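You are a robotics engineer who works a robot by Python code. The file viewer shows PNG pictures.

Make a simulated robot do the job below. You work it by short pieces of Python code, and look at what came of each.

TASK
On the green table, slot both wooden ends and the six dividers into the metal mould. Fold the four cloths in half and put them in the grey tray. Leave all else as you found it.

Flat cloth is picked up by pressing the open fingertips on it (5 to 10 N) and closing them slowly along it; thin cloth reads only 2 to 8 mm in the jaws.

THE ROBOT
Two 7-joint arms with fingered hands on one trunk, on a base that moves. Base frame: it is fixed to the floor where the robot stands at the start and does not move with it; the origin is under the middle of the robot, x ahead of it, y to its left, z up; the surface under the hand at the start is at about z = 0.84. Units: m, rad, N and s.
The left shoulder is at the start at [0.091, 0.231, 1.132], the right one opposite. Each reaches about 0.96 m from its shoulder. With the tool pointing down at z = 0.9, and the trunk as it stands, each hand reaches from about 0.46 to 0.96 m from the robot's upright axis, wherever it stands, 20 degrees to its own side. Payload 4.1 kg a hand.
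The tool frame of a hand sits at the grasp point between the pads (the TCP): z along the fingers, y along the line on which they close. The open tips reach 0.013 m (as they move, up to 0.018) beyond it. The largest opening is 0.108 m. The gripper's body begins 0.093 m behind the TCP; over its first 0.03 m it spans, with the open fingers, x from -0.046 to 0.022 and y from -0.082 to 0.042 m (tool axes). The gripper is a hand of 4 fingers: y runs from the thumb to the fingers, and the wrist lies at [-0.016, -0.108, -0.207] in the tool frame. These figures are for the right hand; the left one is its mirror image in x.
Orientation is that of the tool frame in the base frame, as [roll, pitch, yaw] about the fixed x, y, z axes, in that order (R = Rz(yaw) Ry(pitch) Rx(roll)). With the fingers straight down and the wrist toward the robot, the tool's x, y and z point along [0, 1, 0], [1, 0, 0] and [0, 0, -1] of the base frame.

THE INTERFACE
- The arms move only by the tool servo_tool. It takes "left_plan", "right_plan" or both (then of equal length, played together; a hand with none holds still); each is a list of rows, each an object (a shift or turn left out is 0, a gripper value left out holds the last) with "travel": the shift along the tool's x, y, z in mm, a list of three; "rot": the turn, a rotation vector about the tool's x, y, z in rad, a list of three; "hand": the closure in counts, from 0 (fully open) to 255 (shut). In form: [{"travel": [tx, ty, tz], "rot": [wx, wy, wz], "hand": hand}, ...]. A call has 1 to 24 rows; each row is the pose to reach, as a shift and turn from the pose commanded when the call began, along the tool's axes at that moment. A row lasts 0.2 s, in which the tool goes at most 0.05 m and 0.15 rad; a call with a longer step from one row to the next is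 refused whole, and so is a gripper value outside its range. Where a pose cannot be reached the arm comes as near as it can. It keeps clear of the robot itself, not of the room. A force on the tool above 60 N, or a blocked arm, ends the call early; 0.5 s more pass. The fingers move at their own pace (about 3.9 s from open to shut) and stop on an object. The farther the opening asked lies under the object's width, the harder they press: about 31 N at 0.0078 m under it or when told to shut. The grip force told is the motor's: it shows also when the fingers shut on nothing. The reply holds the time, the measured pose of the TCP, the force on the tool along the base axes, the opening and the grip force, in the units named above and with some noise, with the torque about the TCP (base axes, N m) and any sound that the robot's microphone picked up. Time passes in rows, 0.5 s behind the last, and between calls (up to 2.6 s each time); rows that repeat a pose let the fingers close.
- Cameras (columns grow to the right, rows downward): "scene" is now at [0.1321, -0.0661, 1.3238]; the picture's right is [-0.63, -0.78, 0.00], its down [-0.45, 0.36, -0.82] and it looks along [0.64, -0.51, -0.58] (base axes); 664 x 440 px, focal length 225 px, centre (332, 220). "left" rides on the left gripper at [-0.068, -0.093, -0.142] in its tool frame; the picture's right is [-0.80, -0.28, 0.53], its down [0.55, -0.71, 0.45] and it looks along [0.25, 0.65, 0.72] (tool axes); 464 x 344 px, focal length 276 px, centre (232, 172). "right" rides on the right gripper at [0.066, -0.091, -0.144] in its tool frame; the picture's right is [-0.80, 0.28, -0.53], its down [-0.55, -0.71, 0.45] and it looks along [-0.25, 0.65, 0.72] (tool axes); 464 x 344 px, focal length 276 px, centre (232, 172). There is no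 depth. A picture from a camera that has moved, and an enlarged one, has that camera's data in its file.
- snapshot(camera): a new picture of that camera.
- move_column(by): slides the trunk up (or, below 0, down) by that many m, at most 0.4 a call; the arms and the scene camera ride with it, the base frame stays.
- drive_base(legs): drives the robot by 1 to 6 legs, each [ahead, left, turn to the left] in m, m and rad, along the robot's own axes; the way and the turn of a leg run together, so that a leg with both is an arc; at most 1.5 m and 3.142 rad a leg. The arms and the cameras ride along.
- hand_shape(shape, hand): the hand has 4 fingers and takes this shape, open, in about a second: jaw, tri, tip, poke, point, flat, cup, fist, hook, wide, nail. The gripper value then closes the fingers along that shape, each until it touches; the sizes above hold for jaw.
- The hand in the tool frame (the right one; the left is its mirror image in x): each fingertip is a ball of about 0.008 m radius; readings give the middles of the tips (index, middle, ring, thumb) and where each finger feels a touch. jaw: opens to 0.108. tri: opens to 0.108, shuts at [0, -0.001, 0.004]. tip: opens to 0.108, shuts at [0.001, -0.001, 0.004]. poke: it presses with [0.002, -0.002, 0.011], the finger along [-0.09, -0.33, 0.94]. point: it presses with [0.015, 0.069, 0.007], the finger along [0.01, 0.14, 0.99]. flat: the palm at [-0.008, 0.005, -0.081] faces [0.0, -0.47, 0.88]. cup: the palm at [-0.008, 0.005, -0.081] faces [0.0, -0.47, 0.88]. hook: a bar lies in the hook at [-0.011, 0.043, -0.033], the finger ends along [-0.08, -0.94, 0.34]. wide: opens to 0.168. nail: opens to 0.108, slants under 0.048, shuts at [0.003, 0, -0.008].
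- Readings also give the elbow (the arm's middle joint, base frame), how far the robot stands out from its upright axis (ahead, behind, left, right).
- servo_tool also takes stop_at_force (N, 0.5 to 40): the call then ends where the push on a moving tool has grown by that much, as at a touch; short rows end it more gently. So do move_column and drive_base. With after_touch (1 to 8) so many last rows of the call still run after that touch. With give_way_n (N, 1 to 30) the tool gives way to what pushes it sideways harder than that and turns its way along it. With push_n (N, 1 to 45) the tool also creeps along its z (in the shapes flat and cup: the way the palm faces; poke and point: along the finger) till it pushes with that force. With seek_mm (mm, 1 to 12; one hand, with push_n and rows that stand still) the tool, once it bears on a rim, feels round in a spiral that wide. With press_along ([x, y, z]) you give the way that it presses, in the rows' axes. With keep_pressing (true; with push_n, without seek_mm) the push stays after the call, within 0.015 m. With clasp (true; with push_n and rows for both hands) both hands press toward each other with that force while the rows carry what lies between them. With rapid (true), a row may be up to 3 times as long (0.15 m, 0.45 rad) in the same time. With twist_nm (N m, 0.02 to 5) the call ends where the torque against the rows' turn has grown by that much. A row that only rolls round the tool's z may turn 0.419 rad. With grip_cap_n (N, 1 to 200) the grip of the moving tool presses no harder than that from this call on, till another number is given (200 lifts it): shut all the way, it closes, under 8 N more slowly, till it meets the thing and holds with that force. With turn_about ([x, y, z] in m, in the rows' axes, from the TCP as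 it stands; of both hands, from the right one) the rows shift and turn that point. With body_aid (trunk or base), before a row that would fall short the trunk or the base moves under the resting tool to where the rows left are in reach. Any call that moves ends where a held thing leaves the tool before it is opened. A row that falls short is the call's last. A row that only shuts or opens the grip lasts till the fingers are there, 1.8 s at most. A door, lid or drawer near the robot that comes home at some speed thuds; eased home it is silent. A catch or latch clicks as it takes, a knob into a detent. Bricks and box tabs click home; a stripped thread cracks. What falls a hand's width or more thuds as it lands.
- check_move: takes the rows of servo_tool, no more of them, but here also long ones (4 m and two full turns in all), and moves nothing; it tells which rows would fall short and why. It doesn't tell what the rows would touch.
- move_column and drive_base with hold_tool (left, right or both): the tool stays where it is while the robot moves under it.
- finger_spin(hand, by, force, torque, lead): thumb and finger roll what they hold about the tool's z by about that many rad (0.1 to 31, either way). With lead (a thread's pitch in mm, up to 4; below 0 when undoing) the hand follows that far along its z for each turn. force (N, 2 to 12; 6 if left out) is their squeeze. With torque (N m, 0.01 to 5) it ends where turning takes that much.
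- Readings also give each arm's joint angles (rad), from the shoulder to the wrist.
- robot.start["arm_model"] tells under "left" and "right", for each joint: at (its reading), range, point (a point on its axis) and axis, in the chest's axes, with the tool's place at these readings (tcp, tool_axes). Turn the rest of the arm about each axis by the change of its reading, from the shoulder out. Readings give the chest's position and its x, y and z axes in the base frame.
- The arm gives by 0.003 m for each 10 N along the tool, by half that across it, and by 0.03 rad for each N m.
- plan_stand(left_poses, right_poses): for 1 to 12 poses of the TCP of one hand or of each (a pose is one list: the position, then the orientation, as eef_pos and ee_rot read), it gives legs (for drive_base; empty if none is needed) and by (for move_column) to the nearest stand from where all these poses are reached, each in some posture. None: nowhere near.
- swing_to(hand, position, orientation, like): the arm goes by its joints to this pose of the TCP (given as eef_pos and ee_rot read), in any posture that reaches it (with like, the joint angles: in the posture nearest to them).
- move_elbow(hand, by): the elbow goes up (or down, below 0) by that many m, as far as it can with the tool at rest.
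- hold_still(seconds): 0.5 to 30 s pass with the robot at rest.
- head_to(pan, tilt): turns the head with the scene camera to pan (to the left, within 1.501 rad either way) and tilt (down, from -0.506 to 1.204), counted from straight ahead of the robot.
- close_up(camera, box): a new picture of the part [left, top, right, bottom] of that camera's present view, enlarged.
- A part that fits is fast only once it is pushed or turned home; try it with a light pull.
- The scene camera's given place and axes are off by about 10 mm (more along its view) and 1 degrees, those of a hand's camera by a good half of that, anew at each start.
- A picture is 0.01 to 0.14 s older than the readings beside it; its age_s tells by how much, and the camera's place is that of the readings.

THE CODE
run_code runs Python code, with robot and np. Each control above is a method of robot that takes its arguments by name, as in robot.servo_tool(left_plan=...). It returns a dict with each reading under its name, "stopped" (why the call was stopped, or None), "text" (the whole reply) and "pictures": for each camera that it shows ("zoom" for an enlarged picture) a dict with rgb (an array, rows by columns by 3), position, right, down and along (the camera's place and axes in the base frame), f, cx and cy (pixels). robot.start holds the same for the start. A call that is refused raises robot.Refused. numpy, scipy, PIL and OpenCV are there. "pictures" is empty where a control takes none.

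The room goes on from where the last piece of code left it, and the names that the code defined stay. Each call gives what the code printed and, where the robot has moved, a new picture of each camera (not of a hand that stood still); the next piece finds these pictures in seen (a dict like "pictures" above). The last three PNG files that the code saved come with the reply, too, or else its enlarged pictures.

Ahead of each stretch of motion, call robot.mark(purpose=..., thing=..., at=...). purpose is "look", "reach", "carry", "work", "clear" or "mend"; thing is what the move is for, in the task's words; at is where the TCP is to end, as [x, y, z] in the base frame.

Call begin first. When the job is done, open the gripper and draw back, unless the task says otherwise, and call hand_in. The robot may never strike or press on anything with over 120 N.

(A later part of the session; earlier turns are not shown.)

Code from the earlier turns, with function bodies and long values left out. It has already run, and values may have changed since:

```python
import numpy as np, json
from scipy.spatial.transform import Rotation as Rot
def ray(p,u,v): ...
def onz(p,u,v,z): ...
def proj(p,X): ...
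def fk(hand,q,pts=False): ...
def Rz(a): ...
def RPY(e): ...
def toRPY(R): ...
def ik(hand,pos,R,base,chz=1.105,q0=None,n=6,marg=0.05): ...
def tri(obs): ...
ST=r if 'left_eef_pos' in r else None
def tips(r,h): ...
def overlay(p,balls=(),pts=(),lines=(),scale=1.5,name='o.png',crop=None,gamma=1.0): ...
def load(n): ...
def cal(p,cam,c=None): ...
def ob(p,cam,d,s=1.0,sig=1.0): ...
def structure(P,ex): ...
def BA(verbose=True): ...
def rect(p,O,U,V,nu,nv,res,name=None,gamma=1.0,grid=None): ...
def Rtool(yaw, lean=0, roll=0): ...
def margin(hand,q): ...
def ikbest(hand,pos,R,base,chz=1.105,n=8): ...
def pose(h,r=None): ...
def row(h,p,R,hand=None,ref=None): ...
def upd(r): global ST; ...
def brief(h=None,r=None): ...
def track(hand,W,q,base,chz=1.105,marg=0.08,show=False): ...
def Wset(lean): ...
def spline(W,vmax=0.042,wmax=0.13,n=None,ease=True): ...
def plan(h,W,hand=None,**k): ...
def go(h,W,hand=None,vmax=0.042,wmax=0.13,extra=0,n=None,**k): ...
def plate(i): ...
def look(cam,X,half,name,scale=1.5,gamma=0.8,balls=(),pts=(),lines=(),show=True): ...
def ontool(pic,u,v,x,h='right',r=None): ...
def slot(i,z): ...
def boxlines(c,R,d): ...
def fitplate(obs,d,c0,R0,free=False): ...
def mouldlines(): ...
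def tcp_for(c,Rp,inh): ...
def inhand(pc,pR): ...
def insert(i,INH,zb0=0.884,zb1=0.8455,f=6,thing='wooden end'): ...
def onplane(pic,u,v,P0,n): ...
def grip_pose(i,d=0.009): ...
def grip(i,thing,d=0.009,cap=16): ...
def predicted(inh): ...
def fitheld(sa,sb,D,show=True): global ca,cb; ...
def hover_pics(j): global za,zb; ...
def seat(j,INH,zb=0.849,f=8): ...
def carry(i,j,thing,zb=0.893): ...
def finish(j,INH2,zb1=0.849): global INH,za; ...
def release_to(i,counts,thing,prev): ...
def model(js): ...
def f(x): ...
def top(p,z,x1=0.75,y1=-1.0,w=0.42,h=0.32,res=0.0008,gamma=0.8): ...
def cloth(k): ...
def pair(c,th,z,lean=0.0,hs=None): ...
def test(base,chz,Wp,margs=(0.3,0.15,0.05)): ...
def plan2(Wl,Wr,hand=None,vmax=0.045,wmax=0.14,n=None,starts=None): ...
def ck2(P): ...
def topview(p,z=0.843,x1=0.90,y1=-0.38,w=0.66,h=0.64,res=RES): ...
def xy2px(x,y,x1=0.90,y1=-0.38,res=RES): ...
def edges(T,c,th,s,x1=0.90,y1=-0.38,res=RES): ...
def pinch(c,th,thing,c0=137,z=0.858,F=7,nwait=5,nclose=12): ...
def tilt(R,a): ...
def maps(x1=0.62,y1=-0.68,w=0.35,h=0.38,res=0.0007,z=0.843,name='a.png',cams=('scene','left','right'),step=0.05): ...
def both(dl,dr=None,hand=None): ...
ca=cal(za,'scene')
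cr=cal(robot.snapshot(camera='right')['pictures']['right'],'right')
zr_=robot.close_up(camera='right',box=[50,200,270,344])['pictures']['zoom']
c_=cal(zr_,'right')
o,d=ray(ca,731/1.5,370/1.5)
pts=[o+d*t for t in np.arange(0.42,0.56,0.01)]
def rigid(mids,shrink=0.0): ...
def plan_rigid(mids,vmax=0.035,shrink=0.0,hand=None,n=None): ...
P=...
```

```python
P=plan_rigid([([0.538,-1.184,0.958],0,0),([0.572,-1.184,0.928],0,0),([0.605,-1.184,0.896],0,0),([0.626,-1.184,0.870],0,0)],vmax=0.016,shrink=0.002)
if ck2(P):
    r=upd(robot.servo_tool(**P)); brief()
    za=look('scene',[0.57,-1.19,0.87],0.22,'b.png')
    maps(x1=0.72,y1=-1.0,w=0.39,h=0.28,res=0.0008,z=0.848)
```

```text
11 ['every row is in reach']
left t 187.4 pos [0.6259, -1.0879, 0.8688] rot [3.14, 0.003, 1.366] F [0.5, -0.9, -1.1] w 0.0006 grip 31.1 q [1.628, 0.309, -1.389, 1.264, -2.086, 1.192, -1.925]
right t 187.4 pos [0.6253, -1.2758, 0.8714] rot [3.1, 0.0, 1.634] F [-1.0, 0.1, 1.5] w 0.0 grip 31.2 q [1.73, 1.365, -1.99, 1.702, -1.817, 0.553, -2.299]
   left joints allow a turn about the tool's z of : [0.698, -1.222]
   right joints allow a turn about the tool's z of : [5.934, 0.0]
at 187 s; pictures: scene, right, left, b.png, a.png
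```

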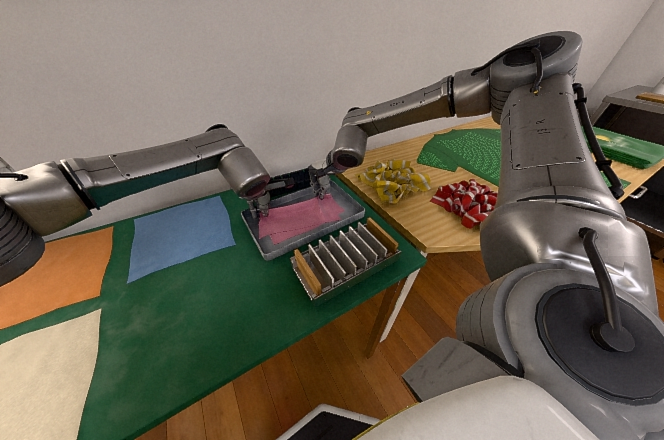

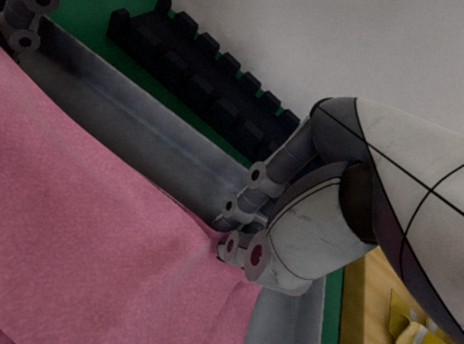

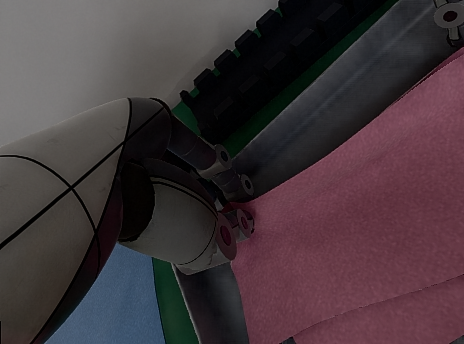

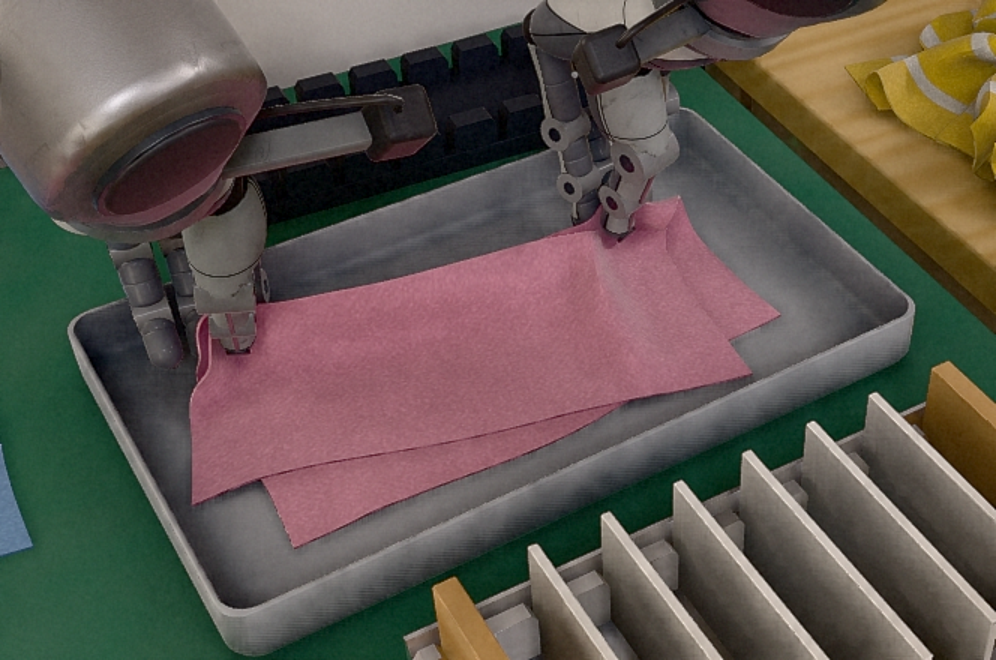

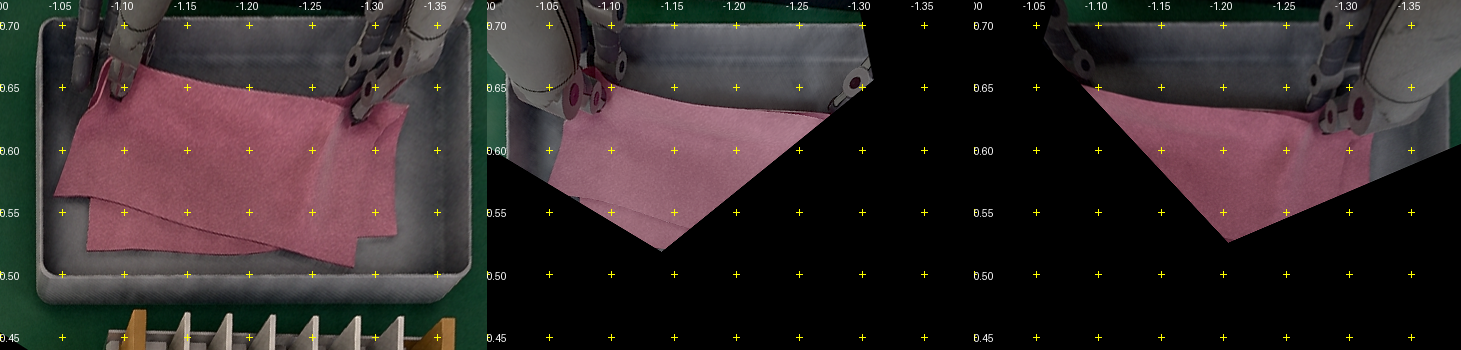

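```python
P=plan_rigid([([0.639,-1.195,0.878],0,0)],n=3)
r=upd(robot.servo_tool(**P))
robot.mark(purpose='clear',thing='pink cloth',at=list(pose('right')[0]+[0,0,0.05]))
P=both([[0,0,0]]*4+[[0.002,0,0.008],[0.002,0,0.022],[-0.006,0,0.04],[-0.02,0,0.052]],hand=185)
r=upd(robot.servo_tool(**P)); brief()
za=look('scene',[0.57,-1.19,0.87],0.22,'b.png')
maps(x1=0.72,y1=-1.0,w=0.39,h=0.28,res=0.0008,z=0.848)
```

```text
left t 191.2 pos [0.6189, -1.1008, 0.929] rot [3.138, 0.002, 1.368] F [0.9, -0.2, 1.4] w 0.0304 grip 0.1 q [1.714, 0.314, -1.346, 1.255, -2.011, 1.253, -1.957]
right t 191.2 pos [0.6188, -1.2895, 0.9314] rot [3.098, 0.0, 1.634] F [-1.5, -0.7, 1.8] w 0.0307 grip 0.1 q [1.824, 1.45, -1.986, 1.71, -1.653, 0.623, -2.477]
   left joints allow a turn about the tool's z of : [0.698, -1.222]
   right joints allow a turn about the tool's z of : [5.934, -0.175]
at 191 s; pictures: scene, right, left, b.png, a.png
```

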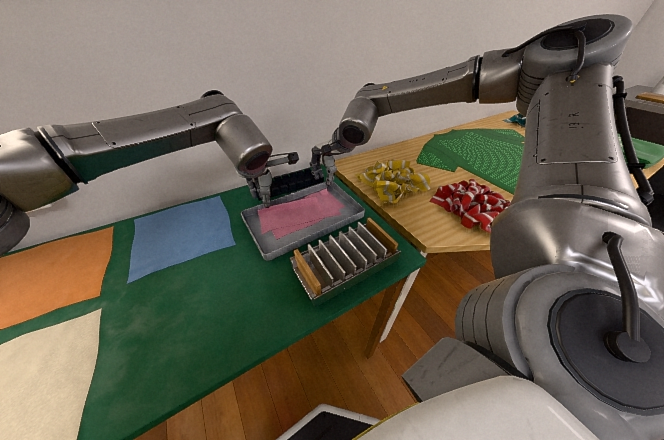

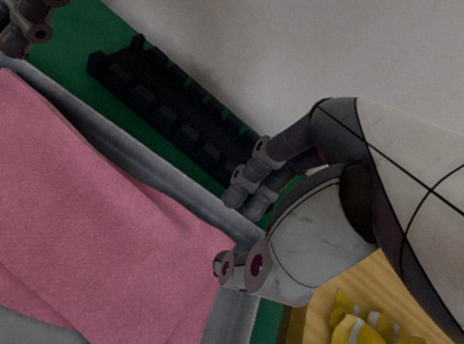

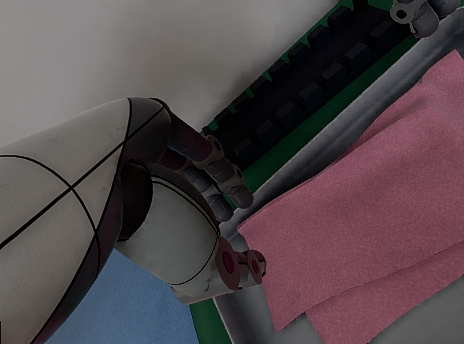

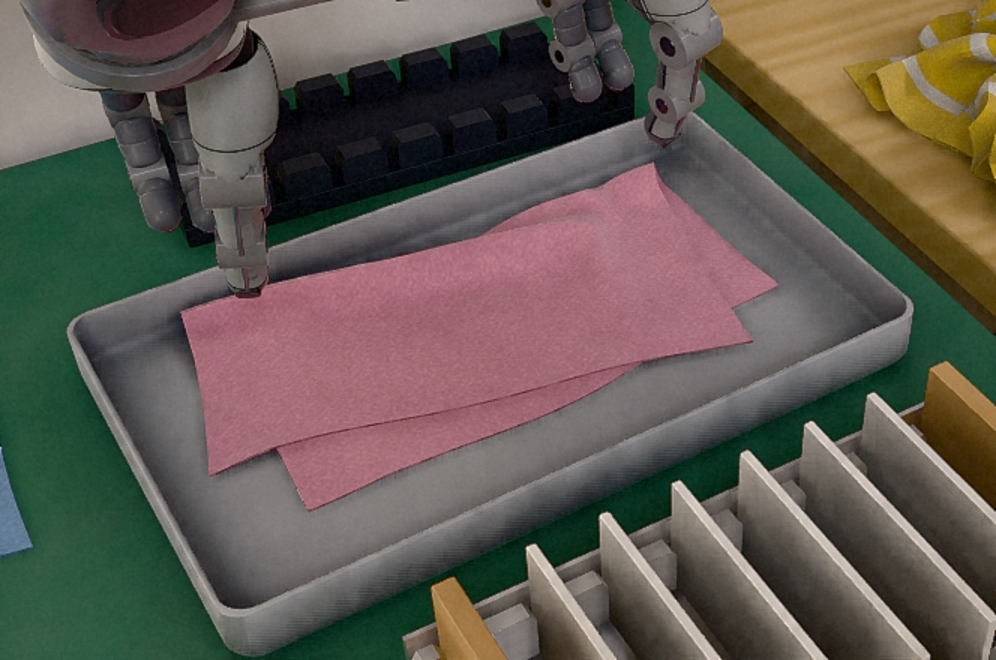

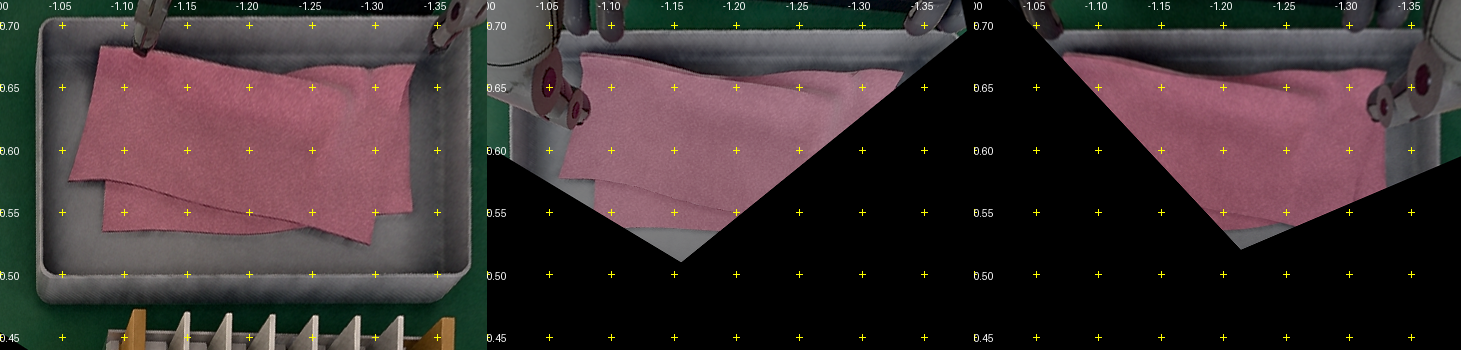

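```python
ca=cal(za,'scene'); cl=cal(robot.snapshot(camera='left')['pictures']['left'],'left')
print('NL',tri([(ca,208/1.5,475/1.5),(cl,276,331)]),tri([(ca,277/1.5,449/1.5),(cl,306,312)]))
K={n:onz(ca,u/1.5,v/1.5,0.846) for n,(u,v) in dict(NL=(208,475),FL=(308,511),NR=(751,342),FR=(778,286)).items()}
print(K,np.linalg.norm(K['NL']-K['NR']),np.linalg.norm(K['FL']-K['FR']))
z_=look('scene',K['NR']+[0.01,0,0],0.07,'a.png'); z_=look('scene',K['NL']+[0,-0.02,0],0.07,'b.png')
```

```text
NL (array([ 0.5807, -1.0557,  0.8429]), [np.float64(0.0006), np.float64(0.0006)]) (array([ 0.5769, -1.0858,  0.8454]), [np.float64(0.0009), np.float64(0.0009)])
{'NL': array([ 0.5781, -1.0548,  0.846 ]), 'FL': array([ 0.5369, -1.0823,  0.846 ]), 'NR': array([ 0.5256, -1.2964,  0.846 ]), 'FR': array([ 0.552 , -1.3306,  0.846 ])} 0.24724265874917162 0.24874147106514136
at 191 s; pictures: a.png, b.png
```

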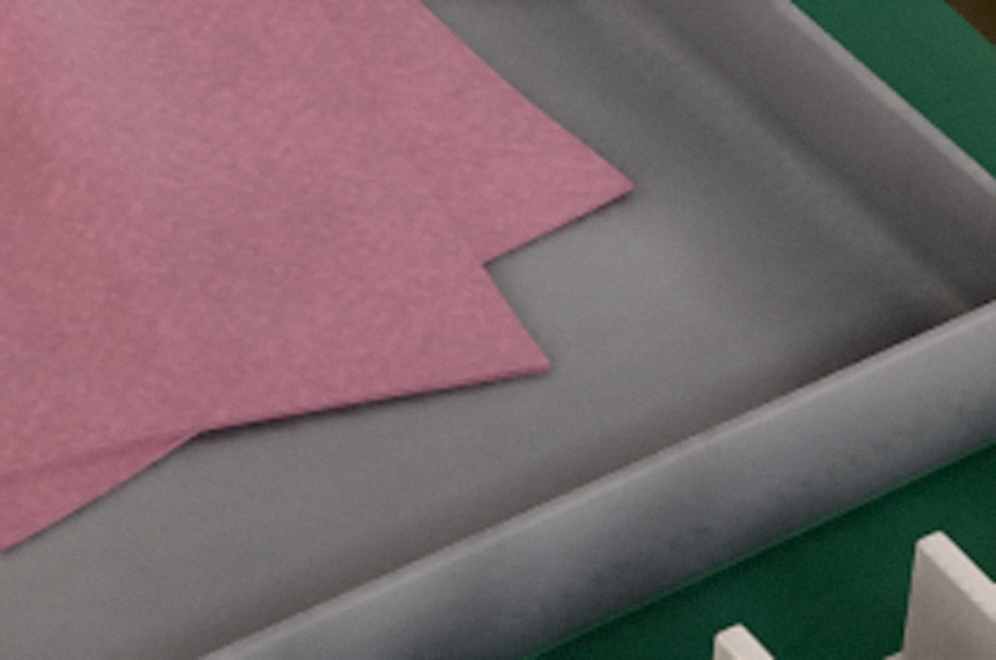

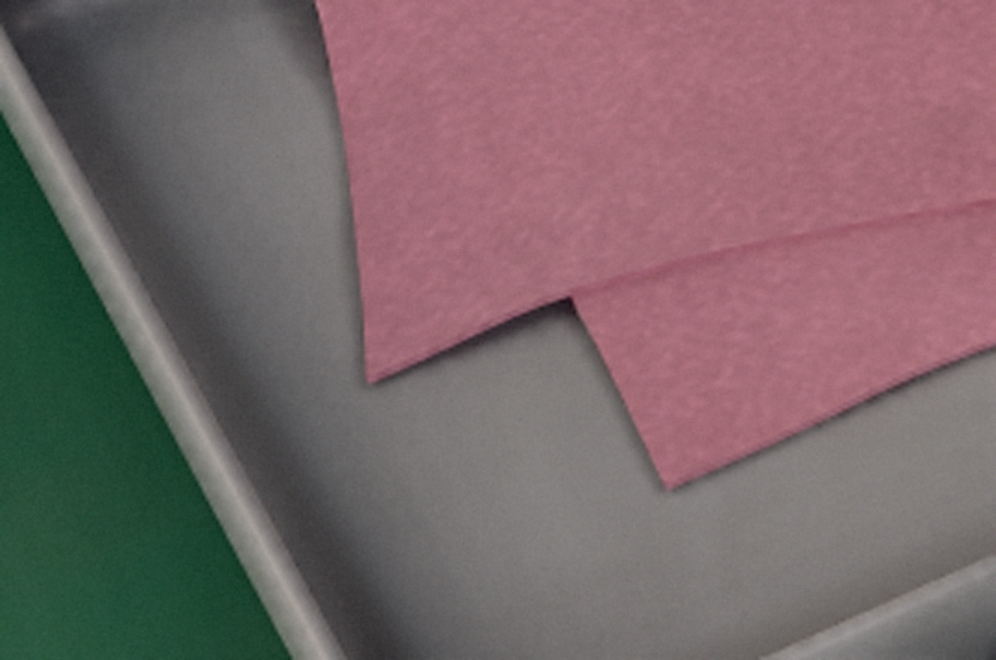

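```python
robot.mark(purpose='mend',thing='pink cloth',at=[0.54,-1.286,0.858])
r=upd(robot.hand_shape(shape='tri',hand='left'))
RL=tilt(Rtool(np.pi/2-0.2),-0.04); RRt=tilt(Rtool(np.pi/2+0.05),-0.04)
tl=np.array([0.591,-1.069,0.860]); tr=np.array([0.540,-1.286,0.860])
P=plan2([(tl+[0.004,-0.004,0.045],RL),(tl+[0,0,0.03],RL)],[(tr+[0.01,0,0.045],RRt),(tr+[0,0,0.03],RRt)],hand=185,n=13)
for h,t_,R_ in(('left',tl,RL),('right',tr,RRt)): P[h+'_plan']+=[row(h,t_+[0,0,z],R_,185) for z in (0.022,0.013,0.005,0)]
if ck2(P):
    r=upd(robot.servo_tool(**P)); brief(); print(tips(ST,'left'),tips(ST,'right'))
    za=look('scene',[0.57,-1.19,0.87],0.22,'a.png')
    zb=look('right',pose('right')[0],0.08,'b.png',scale=2); zl_=look('left',pose('left')[0],0.08,'c.png',scale=2,gamma=0.5)
```

```text
17 ['every row is in reach']
left t 195.9 pos [0.5914, -1.069, 0.8595] rot [3.105, -0.004, 1.368] F [1.0, 1.0, -0.7] w 0.0281 grip 0.0 q [1.623, 0.368, -1.419, 1.466, -2.162, 1.239, -1.772]
right t 195.9 pos [0.5403, -1.2851, 0.8603] rot [3.1, -0.002, 1.616] F [-2.2, -0.4, 1.5] w 0.0307 grip 0.0 q [1.747, 1.532, -2.005, 1.986, -2.059, 0.623, -2.07]
   left joints allow a turn about the tool's z of : [0.873, -1.745]
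   right joints allow a turn about the tool's z of : [5.76, -0.175]
[[ 0.611  -1.0836  0.8552]
 [ 0.6149 -1.0635  0.8561]
 [ 0.5882 -1.0411  0.9193]
 [ 0.5696 -1.0633  0.8559]] [[ 0.5614 -1.2751  0.857 ]
 [ 0.5642 -1.2932  0.8564]
 [ 0.5313 -1.3132  0.9194]
 [ 0.5163 -1.2872  0.8563]]
at 196 s; pictures: scene, right, left, a.png, b.png, c.png
```

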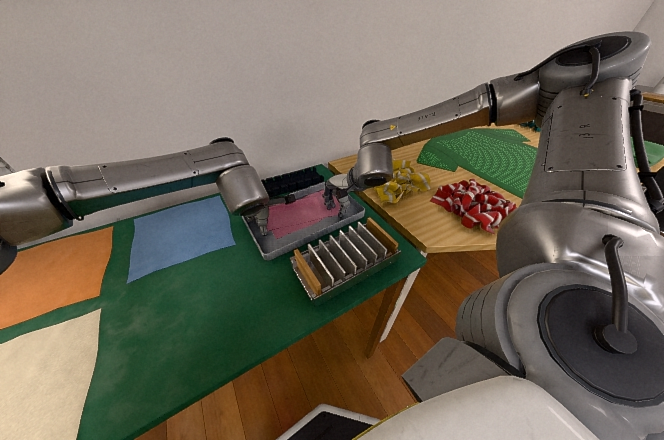

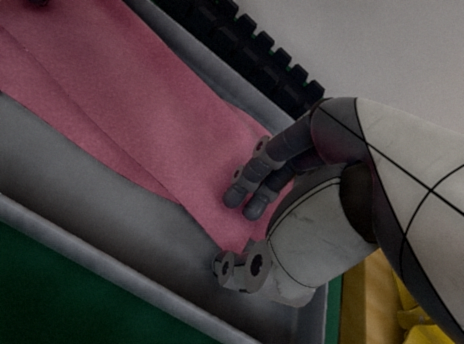

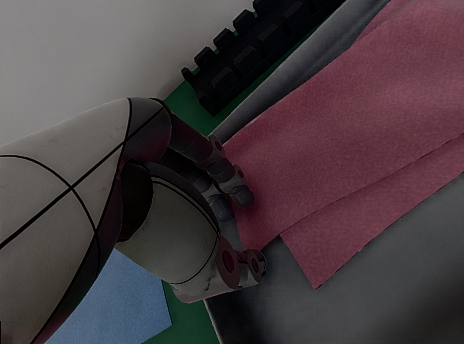

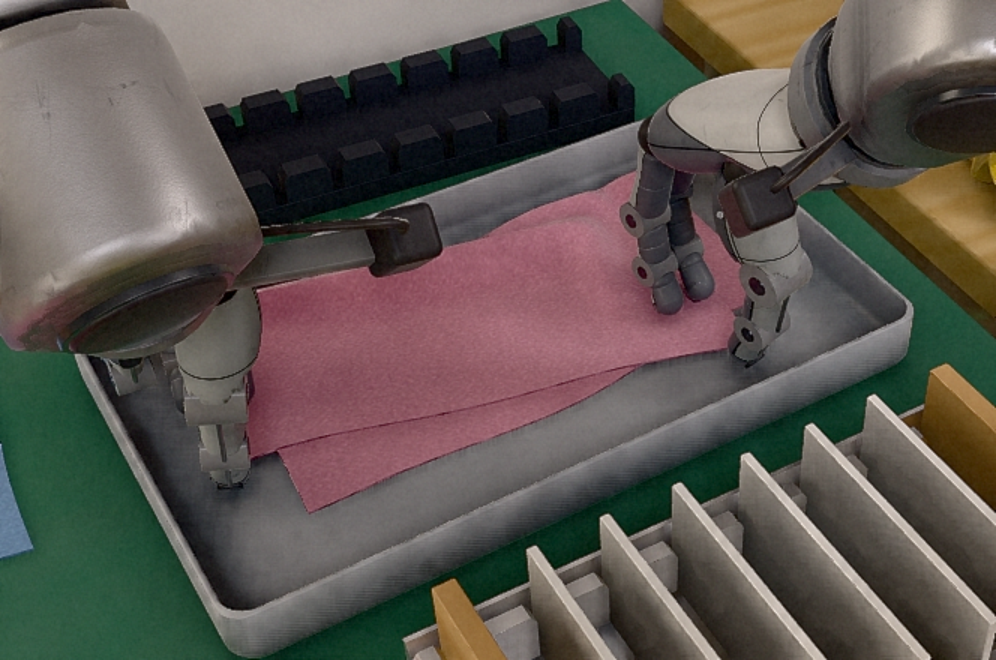

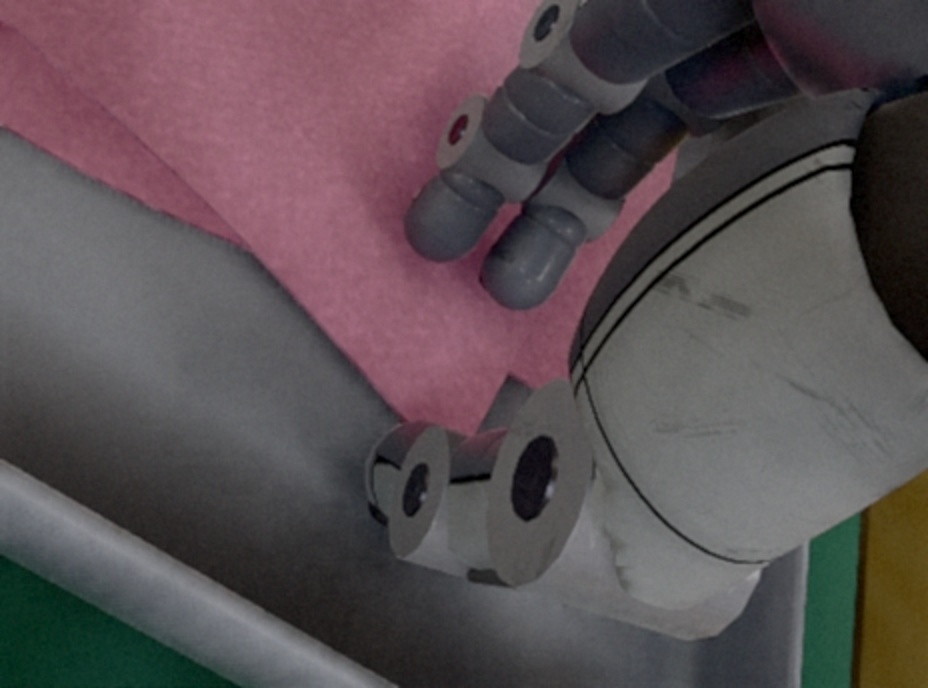

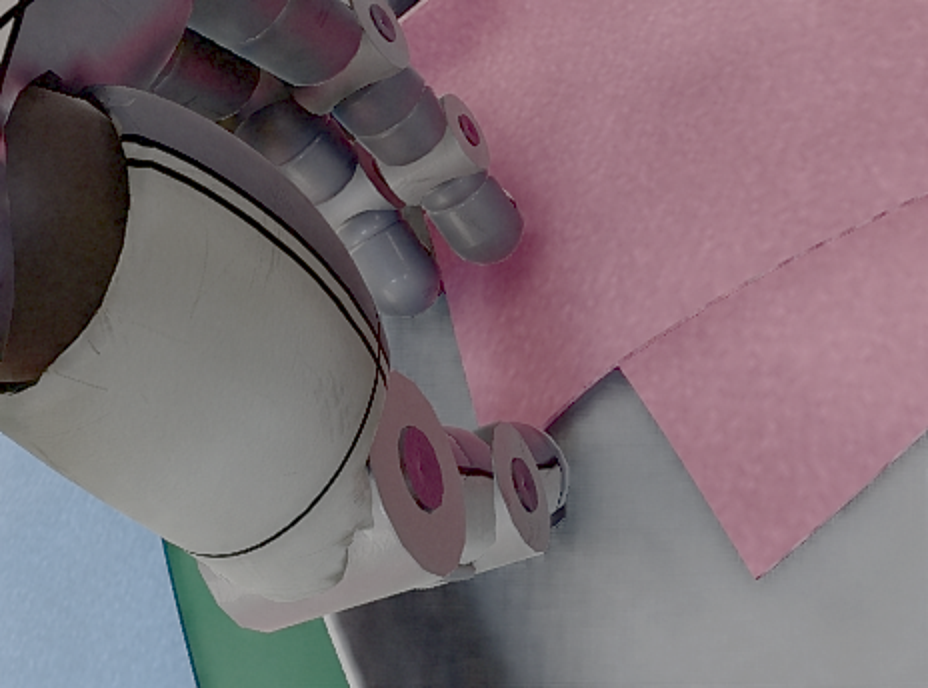

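```python
def sweep(T,c0,adv,F=5,nw=3,nc=8,cend=255):
    """T: {hand:(pos,R)}; close from c0 while the TCP advances adv along the closing line"""
    s=np.r_[[0]*nw,np.linspace(0,1,nc+1)[1:],1,1]
    k=0
    for attempt in range(4):
        P={}
        for h,(p,R) in T.items():
            d=R[:,1]*[1,1,0]; a=adv[h] if isinstance(adv,dict) else adv; cc=c0[h] if isinstance(c0,dict) else c0
            p=np.array(p,float)
            if attempt: p[2]=pose(h)[0][2]
            P[h+'_plan']=[row(h,p+d*a*x,R,cc+(cend-cc)*x) for x in s[k:]]
        r=upd(robot.servo_tool(**P,push_n=F))
        if not r['stopped']: break
        print(r['stopped'])
        if 'left the tool' not in r['stopped']: break
        import re; k+=int(re.search(r'row (\d+)',r['stopped']).group(1)); k=min(k,len(s)-2)
    brief()
    for h in T: print(tips(ST,h))
robot.mark(purpose='mend',thing='pink cloth',at=[0.554,-1.286,0.856])
sweep(dict(left=(tl+[0,-0.003,-0.003],RL),right=(tr+[0,0,-0.003],RRt)),185,0.014)
za=look('scene',[0.57,-1.19,0.87],0.22,'a.png')
zb=look('right',pose('right')[0],0.08,'b.png',scale=2); zl_=look('left',pose('left')[0],0.08,'c.png',scale=2,gamma=0.5)
```

```text
stopped in row 13 (left hand): the held thing left the tool; the commanded pose is now the measured one
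left t 200.2 pos [0.6049, -1.0739, 0.8577] rot [3.1, 0.0, 1.372] F [1.8, -0.1, 5.4] w 0.0 grip 30.8 q [1.62, 0.351, -1.419, 1.407, -2.162, 1.211, -1.801]
right t 200.2 pos [0.5544, -1.284, 0.8584] rot [3.1, -0.004, 1.627] F [-1.5, -1.5, 5.3] w 0.0 grip 31.1 q [1.733, 1.501, -2.004, 1.934, -2.025, 0.595, -2.108]
   left joints allow a turn about the tool's z of : [0.698, -1.571]
   right joints allow a turn about the tool's z of : [5.76, -0.175]
[[ 0.6101 -1.09    0.8515]
 [ 0.5914 -1.0584  0.8636]
 [ 0.6006 -1.0457  0.9235]
 [ 0.614  -1.0803  0.8602]]
[[ 0.562  -1.2707  0.8536]
 [ 0.5443 -1.2961  0.8629]
 [ 0.5489 -1.3118  0.9292]
 [ 0.5615 -1.2797  0.8607]]
at 201 s; pictures: scene, right, left, a.png, b.png, c.png
```

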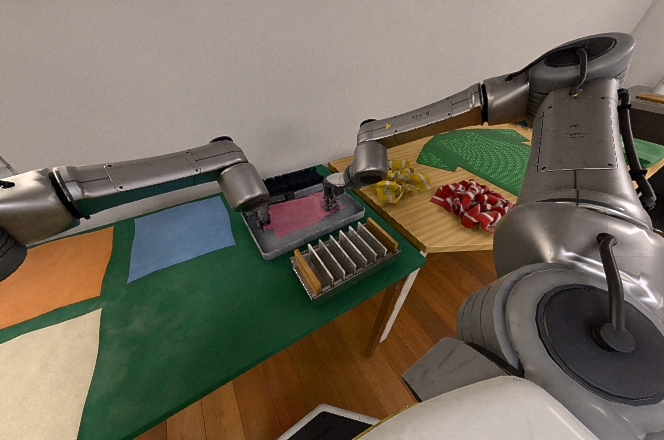

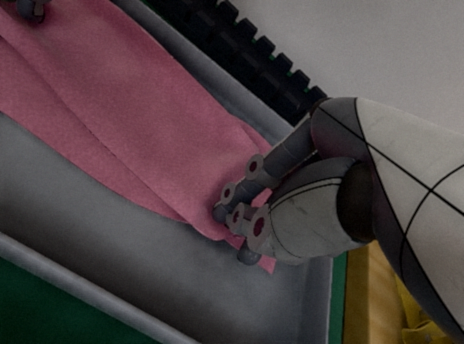

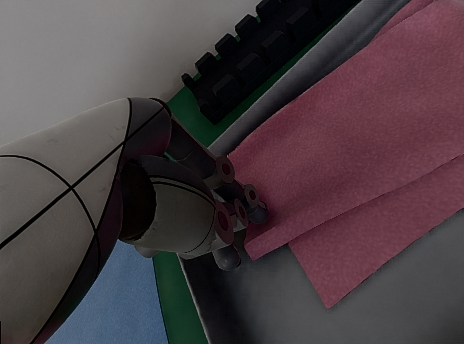

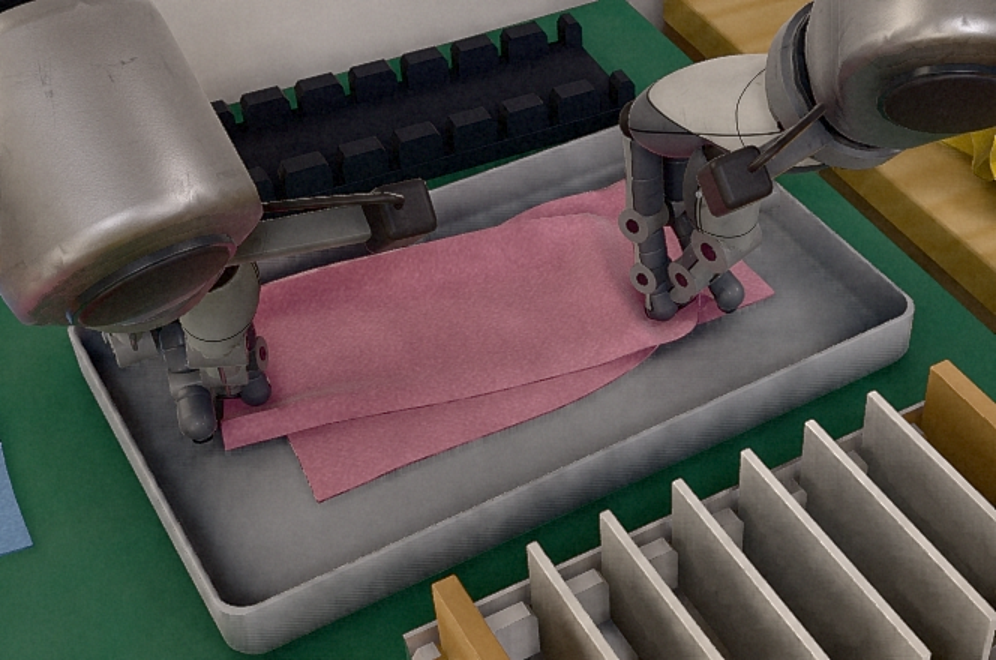

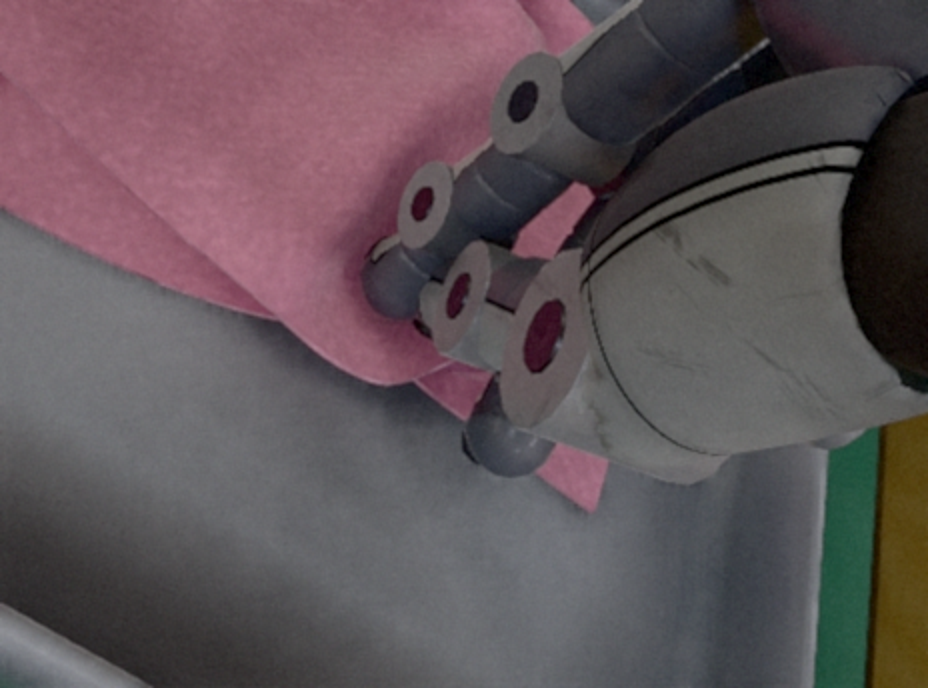

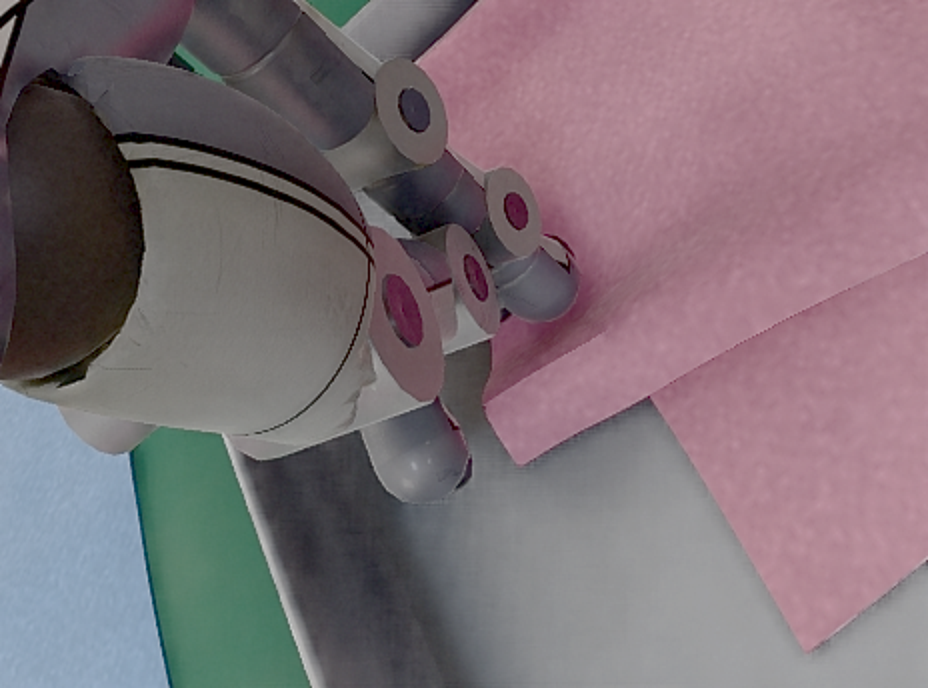

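```python
z1_=look('scene',pose('left')[0]+[-0.01,-0.01,-0.005],0.06,'a.png',gamma=0.7,balls=tips(ST,'left')); z2_=look('scene',pose('right')[0]+[0,0,-0.005],0.06,'b.png',gamma=0.7,balls=tips(ST,'right'))
maps(x1=0.72,y1=-1.0,w=0.39,h=0.28,res=0.0008,z=0.845,name='c.png')
```

```text
at 204 s; pictures: a.png, b.png, c.png
```

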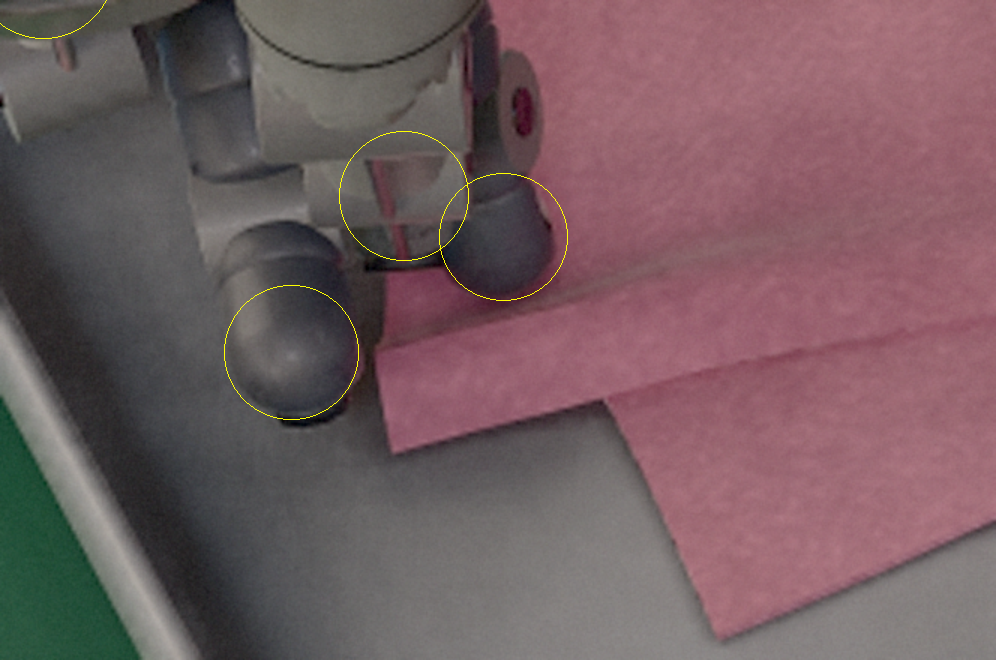

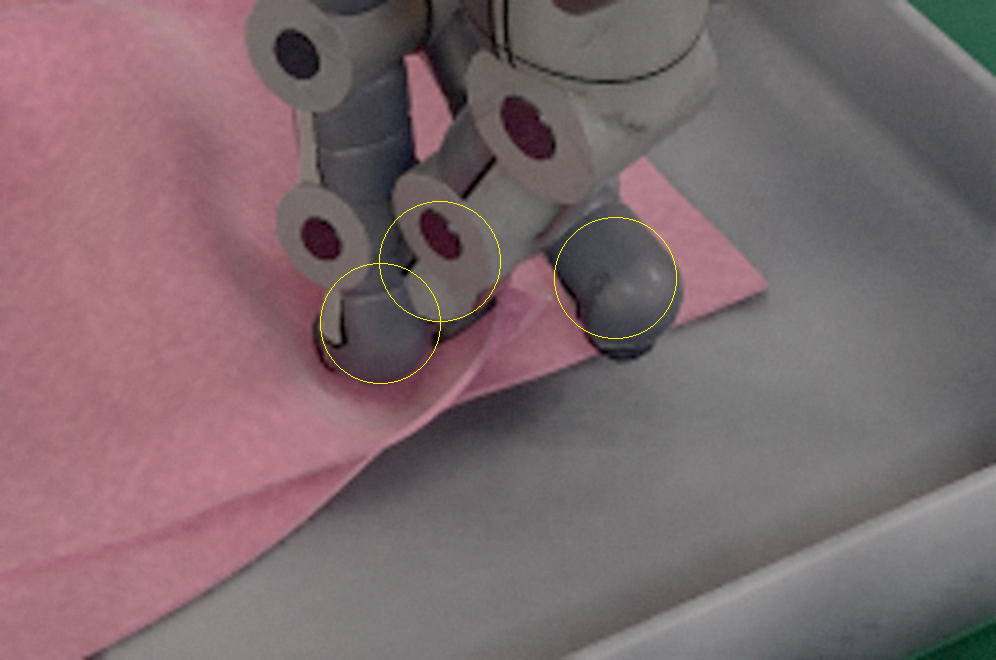

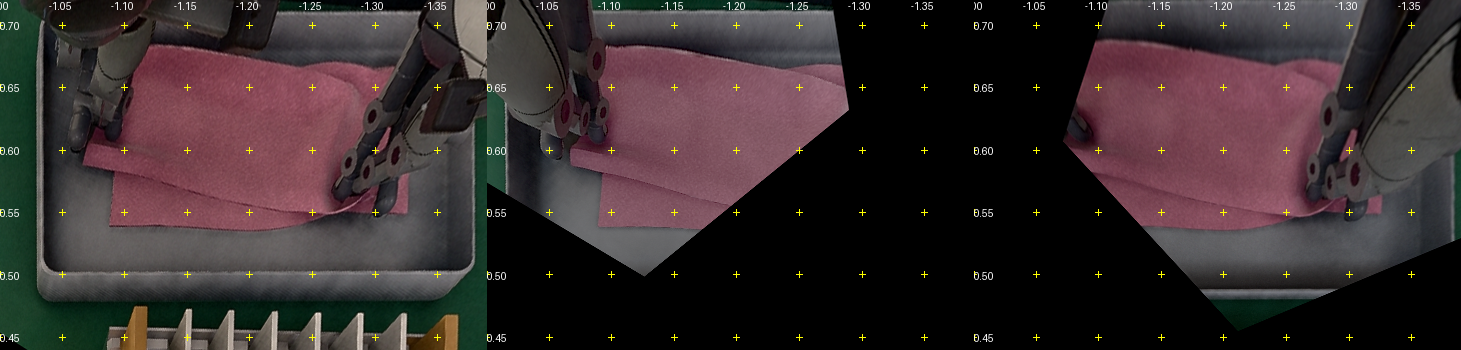

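```python
robot.mark(purpose='mend',thing='pink cloth',at=list(pose('right')[0]+[0,0,0.025]))
zs=[0.004,0.010,0.017,0.022,0.025,0.025]
P=both([[0,0,z] for z in zs])
for k,rw in enumerate(P['left_plan']): rw['hand']=255 if k<2 else 175
r=upd(robot.servo_tool(**P)); brief(); print(tips(ST,'left'),tips(ST,'right'))
za=look('scene',[0.57,-1.19,0.87],0.22,'a.png')
zb=look('right',pose('right')[0],0.08,'b.png',scale=2); zl_=look('left',pose('left')[0],0.08,'c.png',scale=2,gamma=0.5)
```

```text
left t 205.8 pos [0.6051, -1.0746, 0.8804] rot [3.103, -0.002, 1.37] F [0.9, -0.2, 0.4] w 0.0342 grip 0.1 q [1.651, 0.365, -1.401, 1.412, -2.124, 1.232, -1.822]
right t 205.8 pos [0.5539, -1.2845, 0.8812] rot [3.103, -0.002, 1.627] F [-0.3, -1.1, 0.1] w 0.0 grip 3.3 q [1.777, 1.531, -1.997, 1.939, -1.946, 0.625, -2.185]
   left joints allow a turn about the tool's z of : [0.698, -1.571]
   right joints allow a turn about the tool's z of : [5.76, -0.175]
[[ 0.6272 -1.0877  0.8777]
 [ 0.6318 -1.0713  0.8774]
 [ 0.5996 -1.0464  0.9393]
 [ 0.581  -1.0678  0.8759]] [[ 0.5605 -1.2721  0.8757]
 [ 0.5515 -1.295   0.8796]
 [ 0.5478 -1.3115  0.9472]
 [ 0.5554 -1.28    0.881 ]]
at 206 s; pictures: scene, right, left, a.png, b.png, c.png
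```

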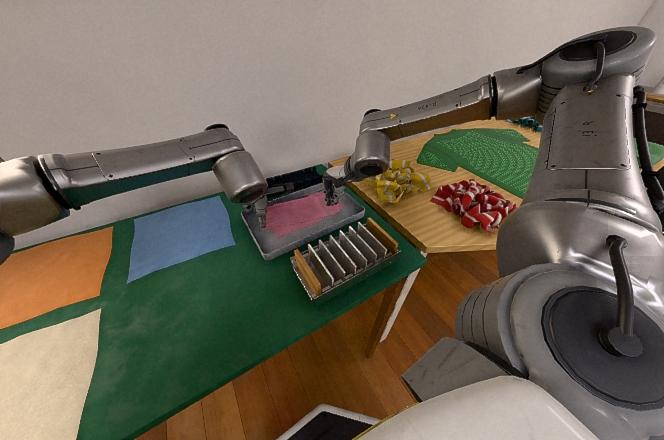

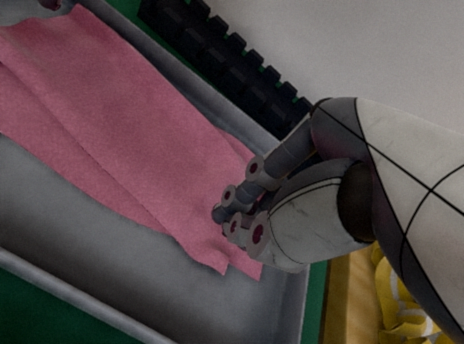

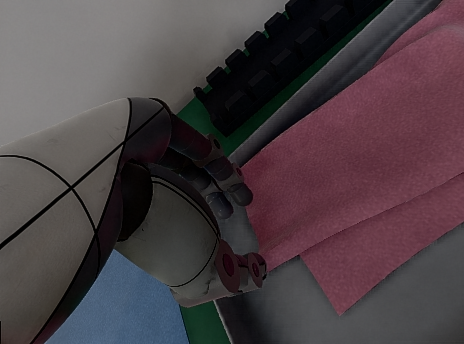

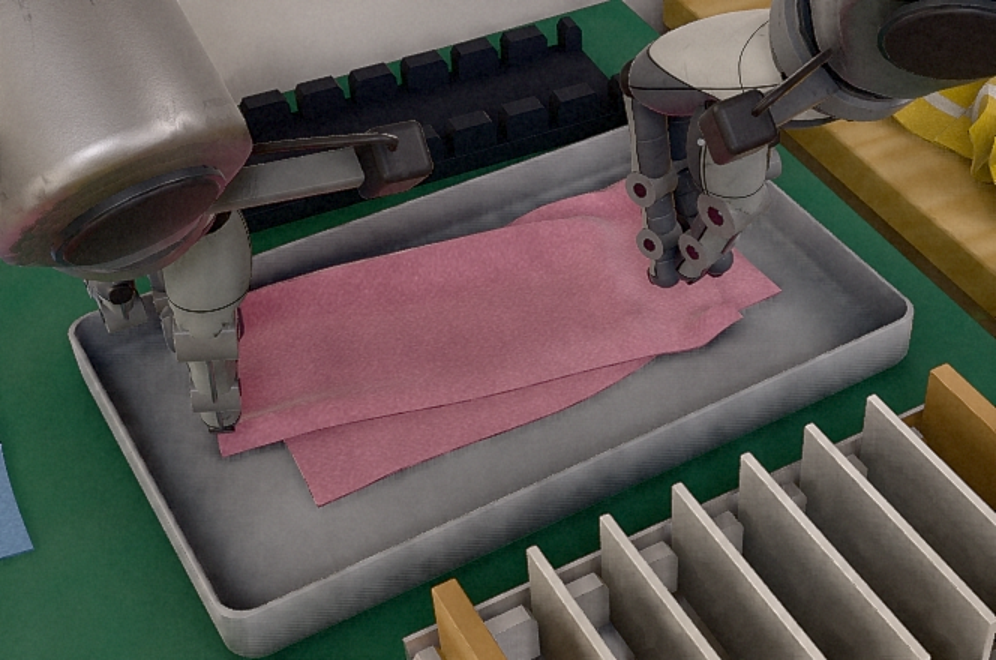

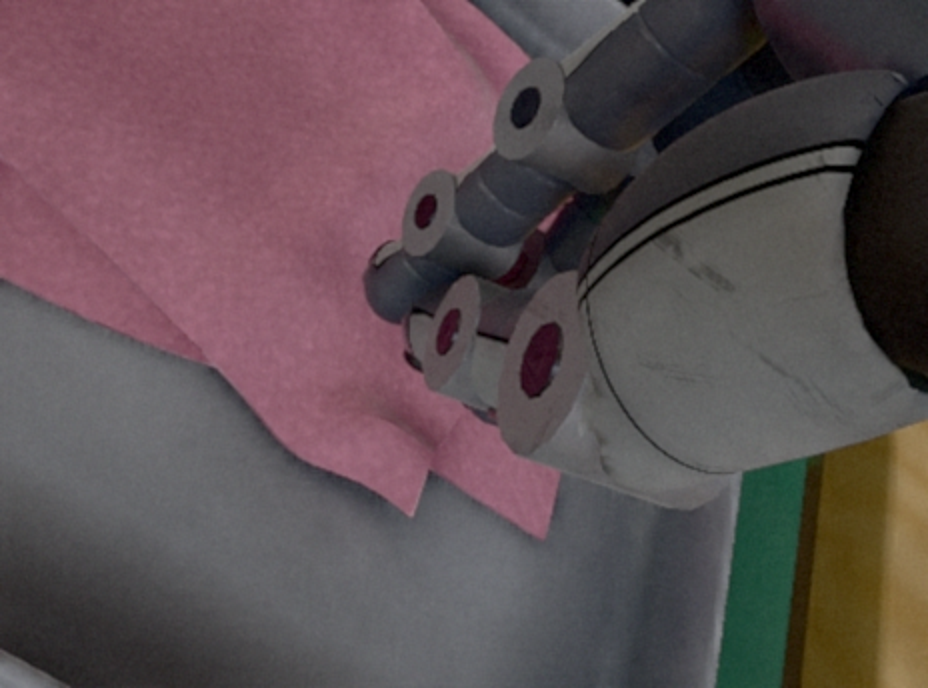

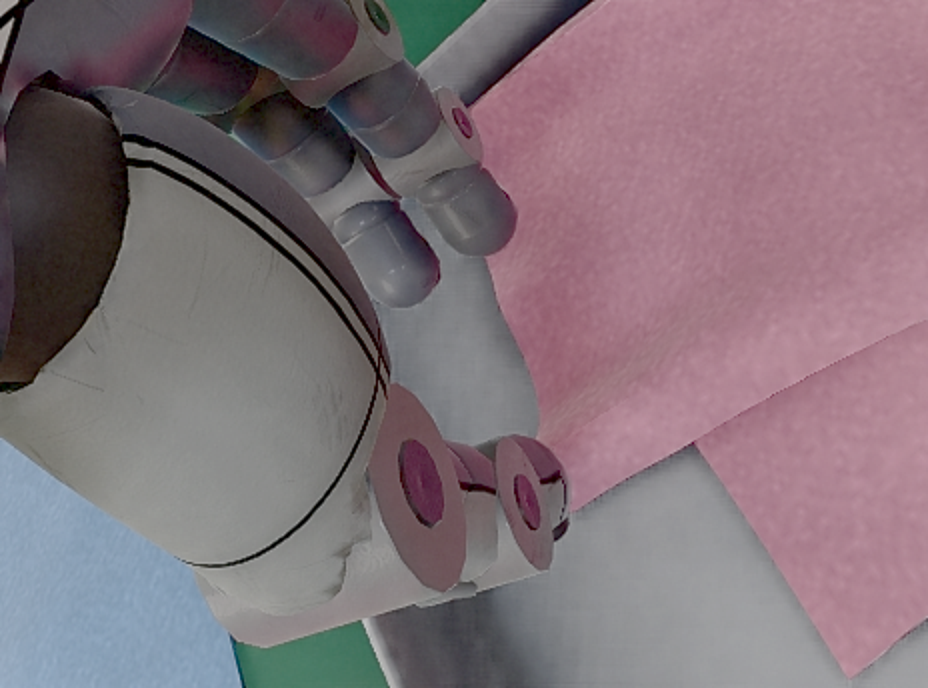

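```python
robot.mark(purpose='mend',thing='pink cloth',at=list(pose('right')[0]+[0,0,0.03]))
r=upd(robot.servo_tool(**both([[0,0,0.012],[0,0,0.028]])))
r=upd(robot.hand_shape(shape='poke',hand='left')); r=upd(robot.hand_shape(shape='poke',hand='right')); brief(); print(ST['left_fingertips'],ST['right_fingertips'])
za=look('scene',[0.57,-1.19,0.85],0.2,'b.png')
maps(x1=0.70,y1=-1.01,w=0.37,h=0.24,res=0.0006,z=0.845,cams=('scene',),name='a.png')
```

```text
left t 209.9 pos [0.6051, -1.0744, 0.9086] rot [3.103, -0.002, 1.37] F [2.2, 1.0, 0.3] w 0.0 grip 0.0 q [1.686, 0.384, -1.379, 1.414, -2.084, 1.253, -1.847]
right t 209.9 pos [0.5541, -1.2841, 0.9097] rot [3.102, -0.002, 1.627] F [-0.8, 0.2, 0.9] w 0.0 grip 0.0 q [1.822, 1.562, -1.981, 1.939, -1.859, 0.665, -2.267]
[[-0.0016, 0.0007, 0.0023], [0.0099, -0.0048, -0.0517], [0.0262, -0.0072, -0.0594], [-0.0058, -0.0022, -0.0441]] [[0.0015, 0.0084, 0.0058], [-0.0096, -0.0031, -0.0451], [-0.0266, -0.0076, -0.0539], [0.0074, -0.0014, -0.0435]]
at 210 s; pictures: scene, right, left, b.png, a.png
```

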